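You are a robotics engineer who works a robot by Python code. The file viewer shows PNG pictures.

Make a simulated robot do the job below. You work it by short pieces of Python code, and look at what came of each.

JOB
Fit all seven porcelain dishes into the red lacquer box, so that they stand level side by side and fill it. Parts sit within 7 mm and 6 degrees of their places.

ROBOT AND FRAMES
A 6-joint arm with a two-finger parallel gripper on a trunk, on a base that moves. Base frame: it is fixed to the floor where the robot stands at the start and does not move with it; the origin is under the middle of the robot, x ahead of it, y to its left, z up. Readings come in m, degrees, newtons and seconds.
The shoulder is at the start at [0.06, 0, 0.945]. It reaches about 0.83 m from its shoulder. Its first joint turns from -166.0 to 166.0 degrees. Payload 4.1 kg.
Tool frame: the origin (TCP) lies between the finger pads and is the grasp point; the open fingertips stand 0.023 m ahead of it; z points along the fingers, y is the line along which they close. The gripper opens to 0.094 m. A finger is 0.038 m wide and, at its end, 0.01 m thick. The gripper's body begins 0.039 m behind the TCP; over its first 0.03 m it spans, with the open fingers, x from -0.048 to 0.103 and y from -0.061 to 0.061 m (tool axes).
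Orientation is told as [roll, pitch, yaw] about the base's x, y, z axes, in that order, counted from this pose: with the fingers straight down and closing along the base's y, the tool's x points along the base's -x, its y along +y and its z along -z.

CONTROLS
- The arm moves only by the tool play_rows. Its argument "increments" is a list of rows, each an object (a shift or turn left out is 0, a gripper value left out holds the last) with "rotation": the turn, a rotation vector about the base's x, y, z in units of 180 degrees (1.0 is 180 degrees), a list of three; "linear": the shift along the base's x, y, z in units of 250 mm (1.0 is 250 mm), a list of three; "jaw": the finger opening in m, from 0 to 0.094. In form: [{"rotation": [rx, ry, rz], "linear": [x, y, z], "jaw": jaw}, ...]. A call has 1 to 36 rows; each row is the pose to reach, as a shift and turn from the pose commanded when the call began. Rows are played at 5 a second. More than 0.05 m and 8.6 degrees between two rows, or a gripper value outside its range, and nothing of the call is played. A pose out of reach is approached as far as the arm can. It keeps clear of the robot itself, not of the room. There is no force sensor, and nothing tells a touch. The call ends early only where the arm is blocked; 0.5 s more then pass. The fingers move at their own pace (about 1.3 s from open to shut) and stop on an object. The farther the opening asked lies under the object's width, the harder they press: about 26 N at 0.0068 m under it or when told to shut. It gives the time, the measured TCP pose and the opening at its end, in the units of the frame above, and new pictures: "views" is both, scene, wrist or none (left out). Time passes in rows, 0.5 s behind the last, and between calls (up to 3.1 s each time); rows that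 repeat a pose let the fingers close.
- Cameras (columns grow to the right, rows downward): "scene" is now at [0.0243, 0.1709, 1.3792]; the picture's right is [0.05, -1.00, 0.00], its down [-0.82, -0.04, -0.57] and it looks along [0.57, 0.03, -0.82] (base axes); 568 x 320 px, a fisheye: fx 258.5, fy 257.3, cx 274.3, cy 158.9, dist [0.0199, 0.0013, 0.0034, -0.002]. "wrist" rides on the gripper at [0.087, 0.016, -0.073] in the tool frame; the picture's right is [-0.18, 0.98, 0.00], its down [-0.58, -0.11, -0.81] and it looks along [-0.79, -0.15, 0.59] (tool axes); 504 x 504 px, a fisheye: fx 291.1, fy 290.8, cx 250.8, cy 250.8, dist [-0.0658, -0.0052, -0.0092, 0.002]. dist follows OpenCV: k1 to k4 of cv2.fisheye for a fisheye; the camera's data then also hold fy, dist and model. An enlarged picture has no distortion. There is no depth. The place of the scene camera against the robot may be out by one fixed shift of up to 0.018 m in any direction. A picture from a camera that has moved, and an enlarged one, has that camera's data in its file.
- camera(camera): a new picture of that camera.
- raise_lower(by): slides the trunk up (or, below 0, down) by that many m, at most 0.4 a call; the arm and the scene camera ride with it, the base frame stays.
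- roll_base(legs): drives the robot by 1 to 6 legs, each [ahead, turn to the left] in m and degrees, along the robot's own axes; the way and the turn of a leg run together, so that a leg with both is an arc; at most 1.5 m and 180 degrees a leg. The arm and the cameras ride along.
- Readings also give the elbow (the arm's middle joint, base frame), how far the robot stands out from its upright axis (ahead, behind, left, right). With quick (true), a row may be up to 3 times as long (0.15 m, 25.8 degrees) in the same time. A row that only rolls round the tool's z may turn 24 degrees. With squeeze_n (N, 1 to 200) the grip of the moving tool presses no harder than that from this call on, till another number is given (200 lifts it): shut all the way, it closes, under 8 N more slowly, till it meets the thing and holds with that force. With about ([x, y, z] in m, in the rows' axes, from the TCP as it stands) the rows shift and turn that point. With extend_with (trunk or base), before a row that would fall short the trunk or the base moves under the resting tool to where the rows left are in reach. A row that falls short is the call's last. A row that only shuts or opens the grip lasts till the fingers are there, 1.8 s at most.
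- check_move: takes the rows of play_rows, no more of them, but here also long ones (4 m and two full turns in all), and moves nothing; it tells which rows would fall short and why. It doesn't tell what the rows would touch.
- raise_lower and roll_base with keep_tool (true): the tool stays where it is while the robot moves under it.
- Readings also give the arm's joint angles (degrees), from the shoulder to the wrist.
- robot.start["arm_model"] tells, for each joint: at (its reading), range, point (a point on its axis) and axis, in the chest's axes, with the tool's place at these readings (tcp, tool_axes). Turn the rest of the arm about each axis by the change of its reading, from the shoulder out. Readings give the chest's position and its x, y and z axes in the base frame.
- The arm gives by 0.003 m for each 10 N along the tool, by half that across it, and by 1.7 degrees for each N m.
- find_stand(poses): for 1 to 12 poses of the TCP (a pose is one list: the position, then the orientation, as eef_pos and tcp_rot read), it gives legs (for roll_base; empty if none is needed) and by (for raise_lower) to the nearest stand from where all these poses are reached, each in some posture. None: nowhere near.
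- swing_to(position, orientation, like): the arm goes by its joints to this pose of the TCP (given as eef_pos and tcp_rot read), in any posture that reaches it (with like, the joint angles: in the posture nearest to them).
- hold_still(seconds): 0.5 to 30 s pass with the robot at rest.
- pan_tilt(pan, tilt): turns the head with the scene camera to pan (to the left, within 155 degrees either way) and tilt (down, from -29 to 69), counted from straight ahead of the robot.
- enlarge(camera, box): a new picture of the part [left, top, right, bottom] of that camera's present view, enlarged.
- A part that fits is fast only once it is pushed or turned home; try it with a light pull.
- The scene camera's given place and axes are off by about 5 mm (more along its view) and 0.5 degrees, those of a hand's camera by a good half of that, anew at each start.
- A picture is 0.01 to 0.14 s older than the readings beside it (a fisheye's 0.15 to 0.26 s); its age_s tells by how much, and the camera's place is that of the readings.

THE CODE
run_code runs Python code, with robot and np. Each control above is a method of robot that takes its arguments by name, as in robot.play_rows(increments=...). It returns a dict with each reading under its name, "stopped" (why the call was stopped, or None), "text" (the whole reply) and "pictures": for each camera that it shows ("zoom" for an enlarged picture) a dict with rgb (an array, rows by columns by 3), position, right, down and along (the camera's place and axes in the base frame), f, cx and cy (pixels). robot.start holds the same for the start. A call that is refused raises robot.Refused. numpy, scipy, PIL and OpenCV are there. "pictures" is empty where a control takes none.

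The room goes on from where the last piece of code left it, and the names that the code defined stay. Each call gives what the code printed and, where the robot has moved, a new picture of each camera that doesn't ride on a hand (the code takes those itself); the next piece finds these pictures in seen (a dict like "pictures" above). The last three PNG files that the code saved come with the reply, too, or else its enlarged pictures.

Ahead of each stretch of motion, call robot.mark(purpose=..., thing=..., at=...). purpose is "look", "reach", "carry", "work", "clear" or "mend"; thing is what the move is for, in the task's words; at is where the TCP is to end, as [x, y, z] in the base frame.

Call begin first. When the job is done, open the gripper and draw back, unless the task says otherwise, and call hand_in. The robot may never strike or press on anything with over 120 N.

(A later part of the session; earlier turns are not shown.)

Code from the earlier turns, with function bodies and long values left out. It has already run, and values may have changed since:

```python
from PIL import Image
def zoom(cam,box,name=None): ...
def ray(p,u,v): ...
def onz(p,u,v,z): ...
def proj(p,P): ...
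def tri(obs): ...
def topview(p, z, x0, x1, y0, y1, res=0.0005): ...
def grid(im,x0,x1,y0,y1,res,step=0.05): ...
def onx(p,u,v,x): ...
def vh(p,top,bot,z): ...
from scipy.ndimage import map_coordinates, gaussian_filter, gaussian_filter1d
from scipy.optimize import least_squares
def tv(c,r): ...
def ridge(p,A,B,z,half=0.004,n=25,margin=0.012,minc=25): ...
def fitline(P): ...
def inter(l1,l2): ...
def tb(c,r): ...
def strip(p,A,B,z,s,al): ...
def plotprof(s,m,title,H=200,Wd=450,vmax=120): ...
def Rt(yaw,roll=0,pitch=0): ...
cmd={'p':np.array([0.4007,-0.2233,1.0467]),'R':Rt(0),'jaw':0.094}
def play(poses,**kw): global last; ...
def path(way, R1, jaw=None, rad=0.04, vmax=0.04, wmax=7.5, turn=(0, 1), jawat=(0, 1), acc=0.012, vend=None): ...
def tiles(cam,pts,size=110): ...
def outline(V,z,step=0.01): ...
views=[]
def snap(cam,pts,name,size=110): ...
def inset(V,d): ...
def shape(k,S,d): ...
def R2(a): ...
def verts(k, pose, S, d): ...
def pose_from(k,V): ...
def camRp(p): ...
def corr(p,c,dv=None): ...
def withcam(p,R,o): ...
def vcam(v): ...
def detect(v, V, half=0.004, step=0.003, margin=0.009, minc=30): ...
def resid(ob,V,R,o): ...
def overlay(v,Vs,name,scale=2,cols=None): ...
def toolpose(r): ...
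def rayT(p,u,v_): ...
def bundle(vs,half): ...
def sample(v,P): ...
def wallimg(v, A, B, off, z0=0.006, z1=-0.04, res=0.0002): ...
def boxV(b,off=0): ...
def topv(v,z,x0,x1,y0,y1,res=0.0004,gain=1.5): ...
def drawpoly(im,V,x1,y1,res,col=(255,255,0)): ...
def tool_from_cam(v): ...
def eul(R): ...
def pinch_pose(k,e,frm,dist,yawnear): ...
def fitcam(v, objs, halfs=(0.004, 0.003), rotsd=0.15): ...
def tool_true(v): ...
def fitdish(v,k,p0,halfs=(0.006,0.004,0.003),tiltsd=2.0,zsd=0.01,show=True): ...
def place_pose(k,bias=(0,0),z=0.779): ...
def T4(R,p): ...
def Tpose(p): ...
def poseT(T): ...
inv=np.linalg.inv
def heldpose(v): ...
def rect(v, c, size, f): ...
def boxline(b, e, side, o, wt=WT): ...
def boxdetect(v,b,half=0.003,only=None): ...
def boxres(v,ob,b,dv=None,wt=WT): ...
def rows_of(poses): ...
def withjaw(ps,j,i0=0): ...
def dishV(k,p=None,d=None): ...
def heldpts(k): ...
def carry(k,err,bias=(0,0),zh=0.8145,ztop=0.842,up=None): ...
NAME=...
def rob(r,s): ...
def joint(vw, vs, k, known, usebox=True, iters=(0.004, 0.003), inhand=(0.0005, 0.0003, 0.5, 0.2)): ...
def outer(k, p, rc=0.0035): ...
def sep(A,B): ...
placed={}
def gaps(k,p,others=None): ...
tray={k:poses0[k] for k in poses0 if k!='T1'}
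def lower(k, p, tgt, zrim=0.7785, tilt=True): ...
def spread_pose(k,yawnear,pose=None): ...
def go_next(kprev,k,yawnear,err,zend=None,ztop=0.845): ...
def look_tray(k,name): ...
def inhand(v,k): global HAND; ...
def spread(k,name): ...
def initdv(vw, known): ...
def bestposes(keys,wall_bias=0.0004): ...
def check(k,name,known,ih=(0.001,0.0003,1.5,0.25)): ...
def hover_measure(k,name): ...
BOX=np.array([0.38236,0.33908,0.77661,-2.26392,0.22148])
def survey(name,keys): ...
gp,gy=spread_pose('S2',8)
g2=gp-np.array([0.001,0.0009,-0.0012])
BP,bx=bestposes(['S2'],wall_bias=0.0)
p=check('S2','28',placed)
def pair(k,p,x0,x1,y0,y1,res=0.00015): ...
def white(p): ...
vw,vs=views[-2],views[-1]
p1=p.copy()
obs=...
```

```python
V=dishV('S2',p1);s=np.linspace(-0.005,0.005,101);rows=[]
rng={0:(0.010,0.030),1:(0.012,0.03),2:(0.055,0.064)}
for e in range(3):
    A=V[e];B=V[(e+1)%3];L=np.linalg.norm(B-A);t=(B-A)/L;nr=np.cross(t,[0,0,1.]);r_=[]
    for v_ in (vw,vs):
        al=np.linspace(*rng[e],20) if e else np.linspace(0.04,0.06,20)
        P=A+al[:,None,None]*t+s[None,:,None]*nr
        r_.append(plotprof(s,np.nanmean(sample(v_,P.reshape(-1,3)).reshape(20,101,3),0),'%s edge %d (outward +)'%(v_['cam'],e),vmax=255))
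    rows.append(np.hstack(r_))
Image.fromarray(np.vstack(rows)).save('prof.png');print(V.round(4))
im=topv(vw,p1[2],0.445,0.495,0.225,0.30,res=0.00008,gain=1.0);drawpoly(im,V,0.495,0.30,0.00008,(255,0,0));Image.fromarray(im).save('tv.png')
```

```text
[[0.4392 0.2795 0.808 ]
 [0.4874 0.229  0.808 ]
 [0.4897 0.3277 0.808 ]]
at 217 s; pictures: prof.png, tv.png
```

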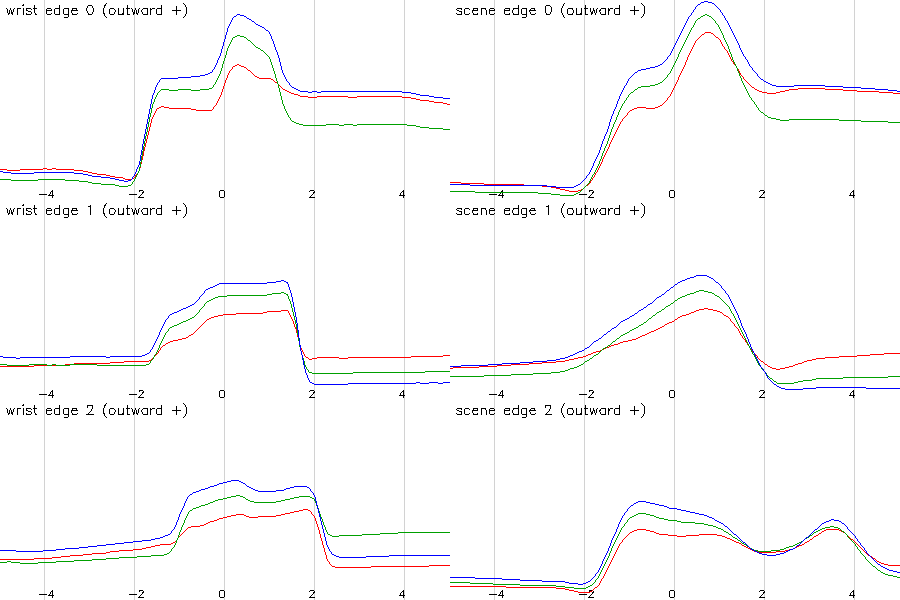

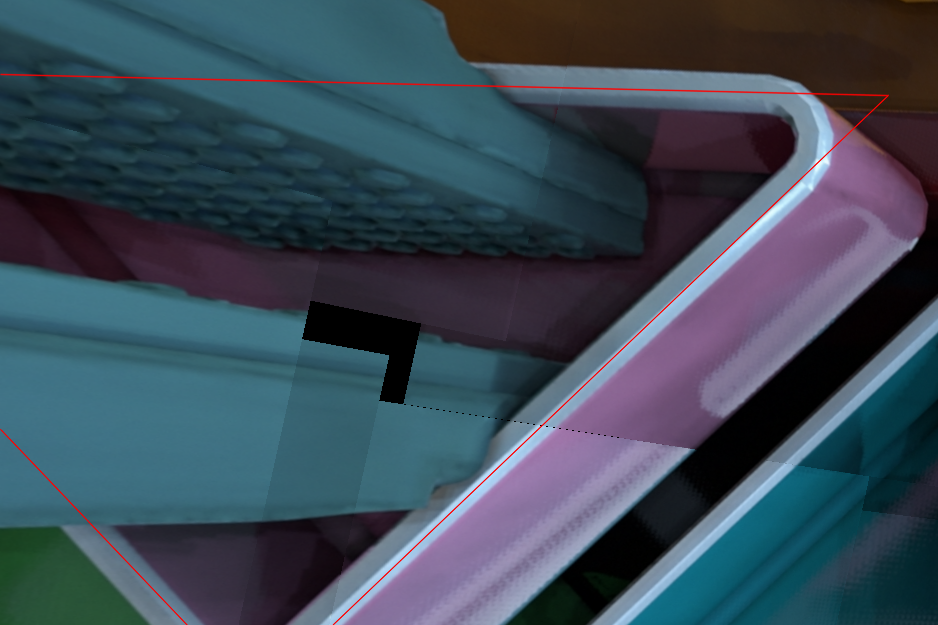

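```python
p2=p1.copy();p2[0]-=0.00005;p2[1]+=0.00055;p2[3]=178.3
HAND=inv(T4(*tool_true(vw)))@Tpose(p2)
tgt=BP['S2'].copy();tgt[:2]-=[0.0001,0.0007]
r=lower('S2',p2,tgt,zrim=0.7786)
p=check('S2','29',placed,ih=(0.0003,0.0003,0.5,0.25));print(BP['S2'])
pair('S2',p,0.425,0.505,0.215,0.345)
```

```text
shift mm [ -0.57   0.97 -29.41] rot [ 0.07  0.02 87.38]
rows 7 t 219.3 stopped None pos [0.4705, 0.2796, 0.7872] err mm [-0.9 -0.1 -0.4] rot [-0.1, 0.0, 87.4] cmd [ 0.07  0.02 87.38] gap 0.01 chest [0.0002, 0.0007, 0.9449] j [-34.2, 38.8, 0.0, 93.8, 0.0, 47.3, -53.2]
w29 wrist tiles 12
s29 scene tiles 4
n/res [(253, 0.08), (29, 1.02), (43, 0.13), (624, 0.11), (169, 0.79), (46, 0.21)] [['T1', 'T2', 'Q', 'P', 'S1'], ['T1', 'T2', 'Q', 'M', 'P', 'S1']]
dvw [ 0.96  0.16 -0.62] [-0.04  0.05  0.01] dvs [-0.21  0.35 -0.29] [-0.05 -0.04  0.06]
tool true-cmd [-0.  -0.  -0.6] [-0.09 -0.08 87.45] sd [0.23 0.14 0.23]
S2 [0.4712 0.2808 0.7791] [177.7    0.05  -0.1 ] sd [0.18 0.17 0.25] [0.27 0.23 0.25] slip [ 0.35 -0.18  0.13] [-0.08 -0.05  0.03]
gaps {'far': 2.41, 'right': 8.54, 'T1': 0.98, 'Q': 1.31}
[  0.47205086   0.28092744   0.779      177.73608   ]
at 223 s; pictures: scene, ov.png, tv.png
```

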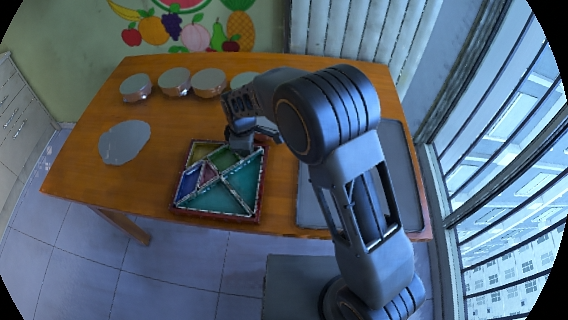

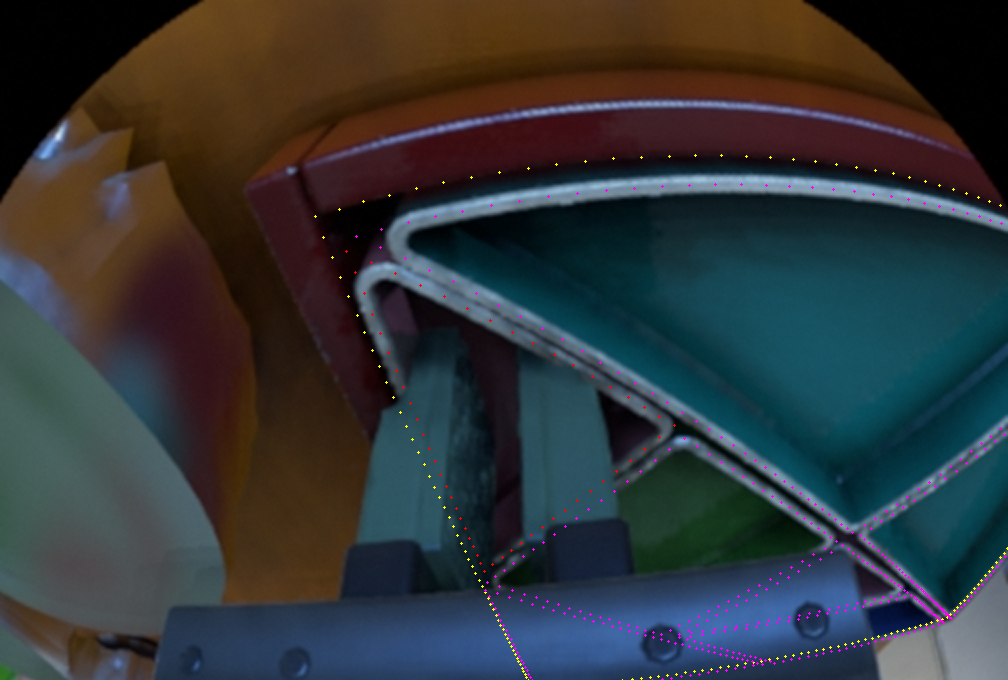

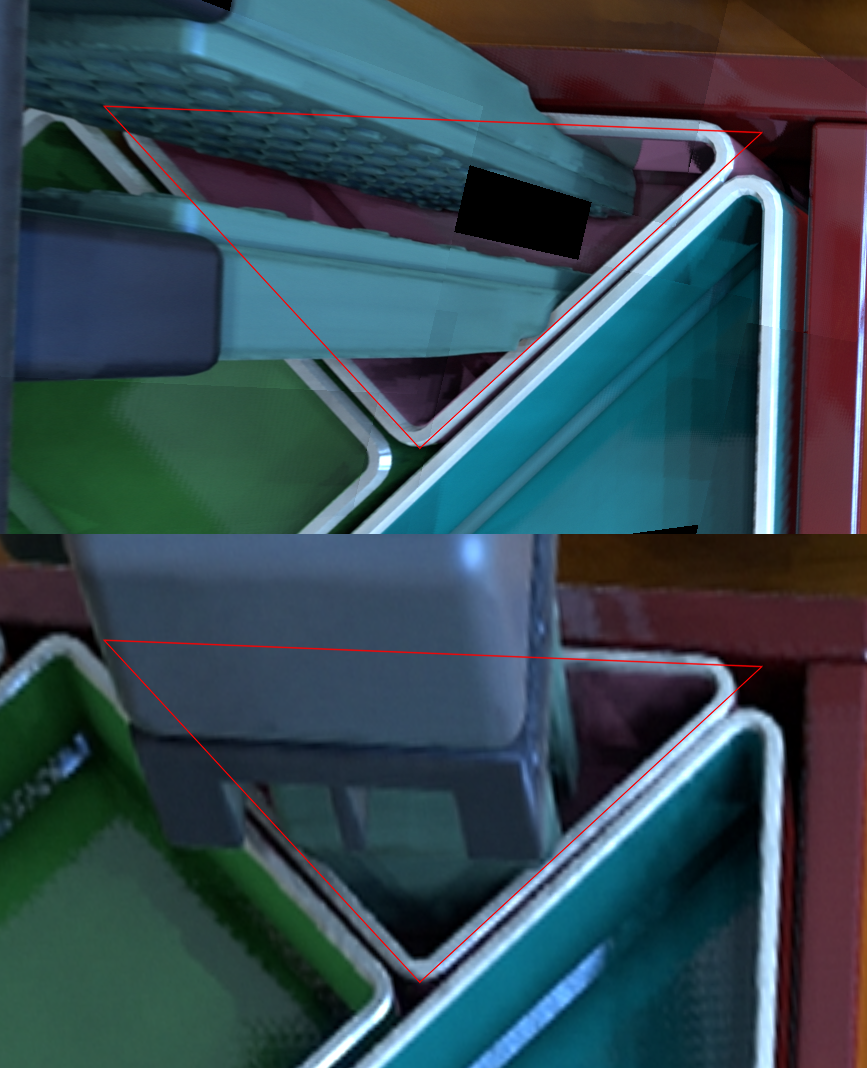

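```python
placed['S2']=p[:4].copy()
end=np.array([0.42,0.13,0.97]);p0=cmd['p'].copy()
robot.mark(purpose='clear',thing=NAME['S2'],at=end.tolist())
play([(p0,cmd['R'],0.0)])
ps=path([p0+[0,0,0.085],end],cmd['R'],rad=[(0.055,0.06)],vmax=0.04,acc=0.009)
i0=[i for i,q in enumerate(ps) if q[0][2]>0.835][0]+1;ps=withjaw(ps,0.094,i0)
c=robot.check_move(increments=rows_of(ps))['text'];assert c.startswith('every'),c
r=play(ps)
vs=survey('30',['T1','T2','Q','M','P','S1','S2'])
vw=snap('wrist',np.vstack([outline(dishV(k,placed[k]),0) for k in placed]+[outline(boxV(BOX,0.01),0)]),'w30',70)
fitcam(vw,placed,halfs=(0.0025,0.0022,0.002))
print('free fit from both cameras: height, tilt')
for k in placed:
    q=np.r_[placed[k],0,0];obs=[detect(x,dishV(k,q),half=0.002,step=0.002) for x in (vw,vs)]
    so=least_squares(lambda x:np.r_[np.concatenate([rob(resid(o,dishV(k,x),*vcam(v_)),0.00025) for o,v_ in zip(obs,(vw,vs))]),x[4:]/5],q,x_scale=[1e-3]*3+[.3]*3)
    print(k,so.x[2].round(4),so.x[4:].round(2),[len(o) for o in obs])
Image.fromarray(vw['base']['rgb']).resize((756,756),Image.BICUBIC).save('w.png')
```

```text
rows 1 t 224.4 stopped None pos [0.4705, 0.2799, 0.787] err mm [-0.9  0.2 -0.6] rot [-0.1, 0.0, 87.4] cmd [ 0.07  0.02 87.38] gap 0.0 chest [0.0002, 0.0007, 0.9449] j [-34.3, 38.8, 0.0, 93.7, 0.1, 47.3, -53.2]
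rows 11 t 227.0 stopped None pos [0.4191, 0.1305, 0.9708] err mm [-0.9  0.5  0.8] rot [-0.2, 0.1, 87.4] cmd [ 0.07  0.02 87.38] gap 0.094 chest [0.0001, 0.0007, 0.9449] j [-19.9, 4.4, 0.0, 109.9, 0.0, 65.5, -67.5]
s30 scene tiles 4
box outer edges (start: -0.03,1.49,-0.19,0.78) [-0.0, 1.53, -0.08, 1.21]
T1 pose [0.3794 0.266  0.7796] [88.24 -0.01  0.03] sd [0.09 0.05 0.05] [0.05 0.05 0.05] n [67 97 66] res 0.102
T2 pose [0.3081 0.3415 0.7796] [-2.59 -0.01  0.  ] sd [0.05 0.08 0.05] [0.05 0.05 0.05] n [67 97 66] res 0.039
Q pose [0.4383 0.3373 0.7796] [-137.34    0.      0.01] sd [0.09 0.08 0.05] [0.19 0.05 0.05] n [29 30 30 30] res 0.103
M pose [0.4591 0.4083 0.7796] [43.43 -0.01  0.02] sd [0.11 0.1  0.05] [0.11 0.05 0.05] n [43 63 44] res 0.118
P pose [0.358  0.4227 0.7796] [-2.4  -0.01  0.01] sd [0.16 0.07 0.05] [0.09 0.05 0.05] n [28 45 29 45] res 0.088
S1 pose [0.3841 0.3765 0.7796] [-91.31  -0.     0.01] sd [0.12 0.07 0.05] [0.17 0.05 0.05] n [28 42 27] res 0.063
S2 pose [0.4713 0.2803 0.7796] [177.08  -0.     0.01] sd [0.09 0.13 0.05] [0.19 0.05 0.05] n [28 42 27] res 0.093
T1 gaps {'near': 8.38, 'far': 8.01, 'right': 1.12, 'T2': 1.47, 'Q': 2.72, 'S1': 6.49, 'S2': 0.27} off nominal [-0.1   0.35] 0.51
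T2 gaps {'near': 0.28, 'right': 7.88, 'left': 8.5, 'T1': 1.47, 'Q': 7.8, 'P': 2.67, 'S1': 3.05} off nominal [-0.8 -0.5] -0.33
Q gaps {'far': 2.72, 'T1': 2.72, 'T2': 7.8, 'M': 0.76, 'S1': 2.49, 'S2': 1.43} off nominal [0.84 0.4 ] -0.08
M gaps {'far': 0.43, 'left': 2.59, 'Q': 0.76, 'P': 1.0, 'S1': 7.13} off nominal [ 0.47 -1.33] 0.69
P gaps {'near': 8.16, 'left': 1.57, 'T2': 2.67, 'M': 1.0, 'S1': 0.6} off nominal [-0.09 -0.09] -0.13
S1 gaps {'T1': 6.49, 'T2': 3.05, 'Q': 2.49, 'M': 7.13, 'P': 0.6} off nominal [0.22 0.68] 0.96
S2 gaps {'far': 1.76, 'right': 7.91, 'T1': 0.27, 'Q': 1.43} off nominal [-0.62 -0.13] -0.65
w30 wrist tiles 13
dv [ 2.03  1.21 -1.22] [ 0.03 -0.04 -0.02] {'T1': (136, 0.062), 'T2': (71, 0.077), 'Q': (76, 0.069), 'M': (95, 0.246), 'P': (83, 0.069), 'S1': (58, 0.114), 'S2': (62, 0.087)}
free fit from both cameras: height, tilt
T1 0.7794 [0.01 0.17] [201, 225]
T2 0.7796 [-0.08 -0.09] [104, 226]
Q 0.7796 [-0.11 -0.03] [112, 111]
M 0.7798 [-0.68  0.58] [145, 149]
P 0.7796 [-0.14  0.25] [125, 140]
S1 0.7795 [-0.55  0.12] [87, 93]
S2 0.7795 [-0.12  0.65] [92, 93]
at 227 s; pictures: scene, tv.png, w.png
```

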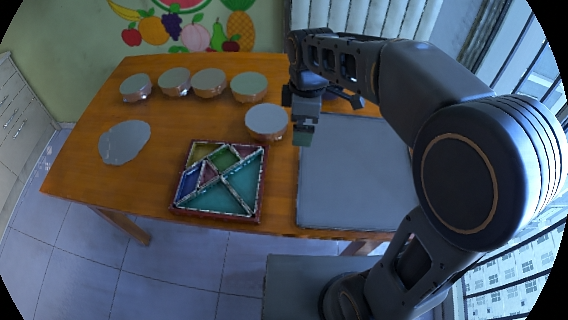

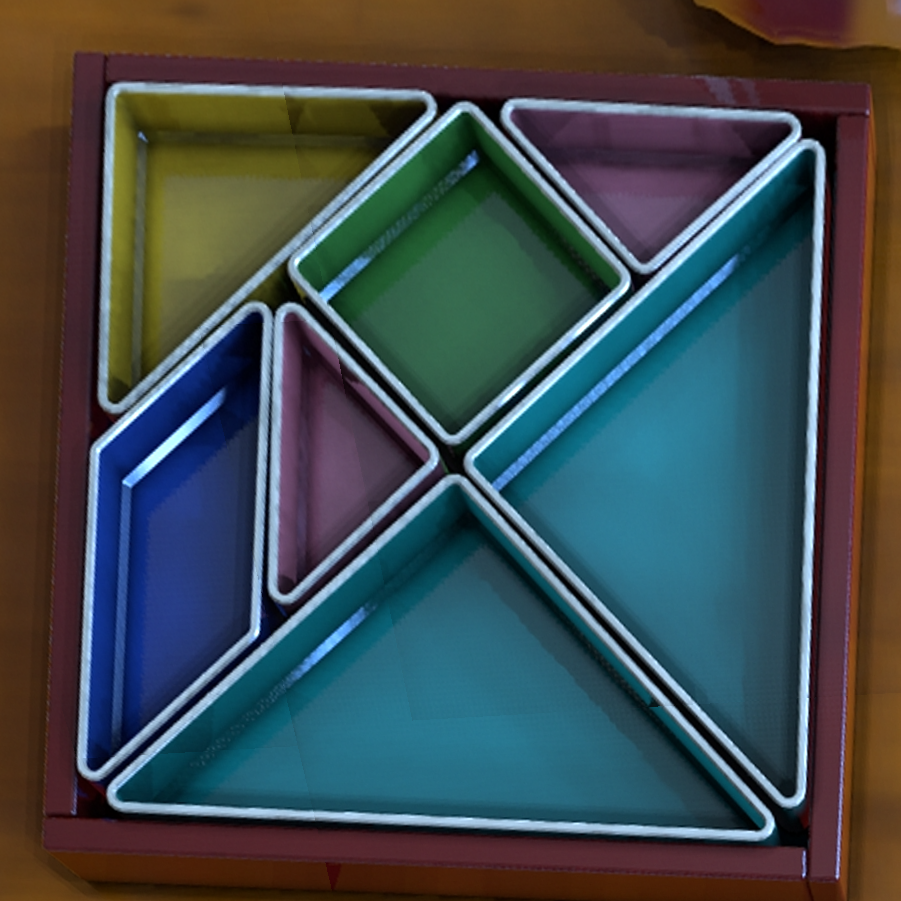

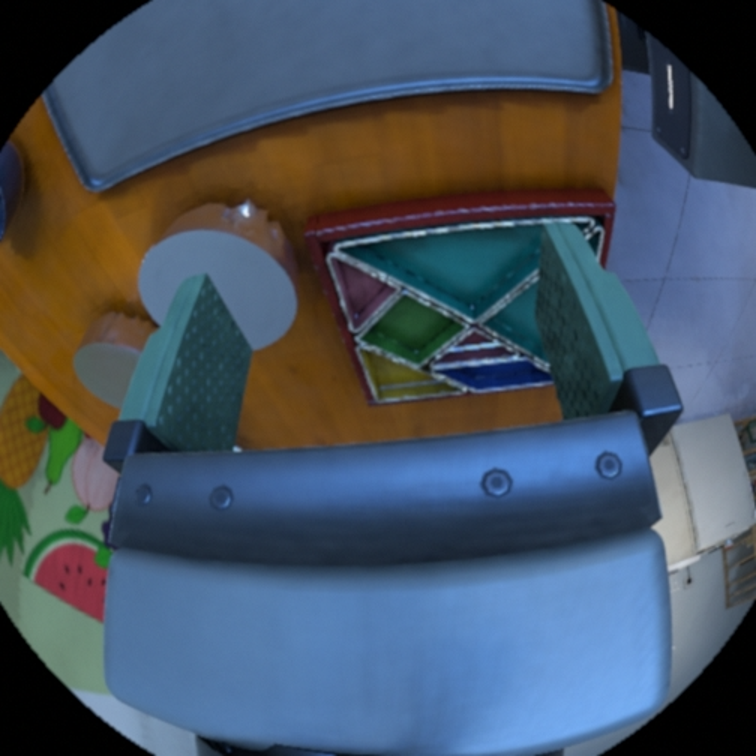

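Request:
hand_in()

```text
Handed in.
```

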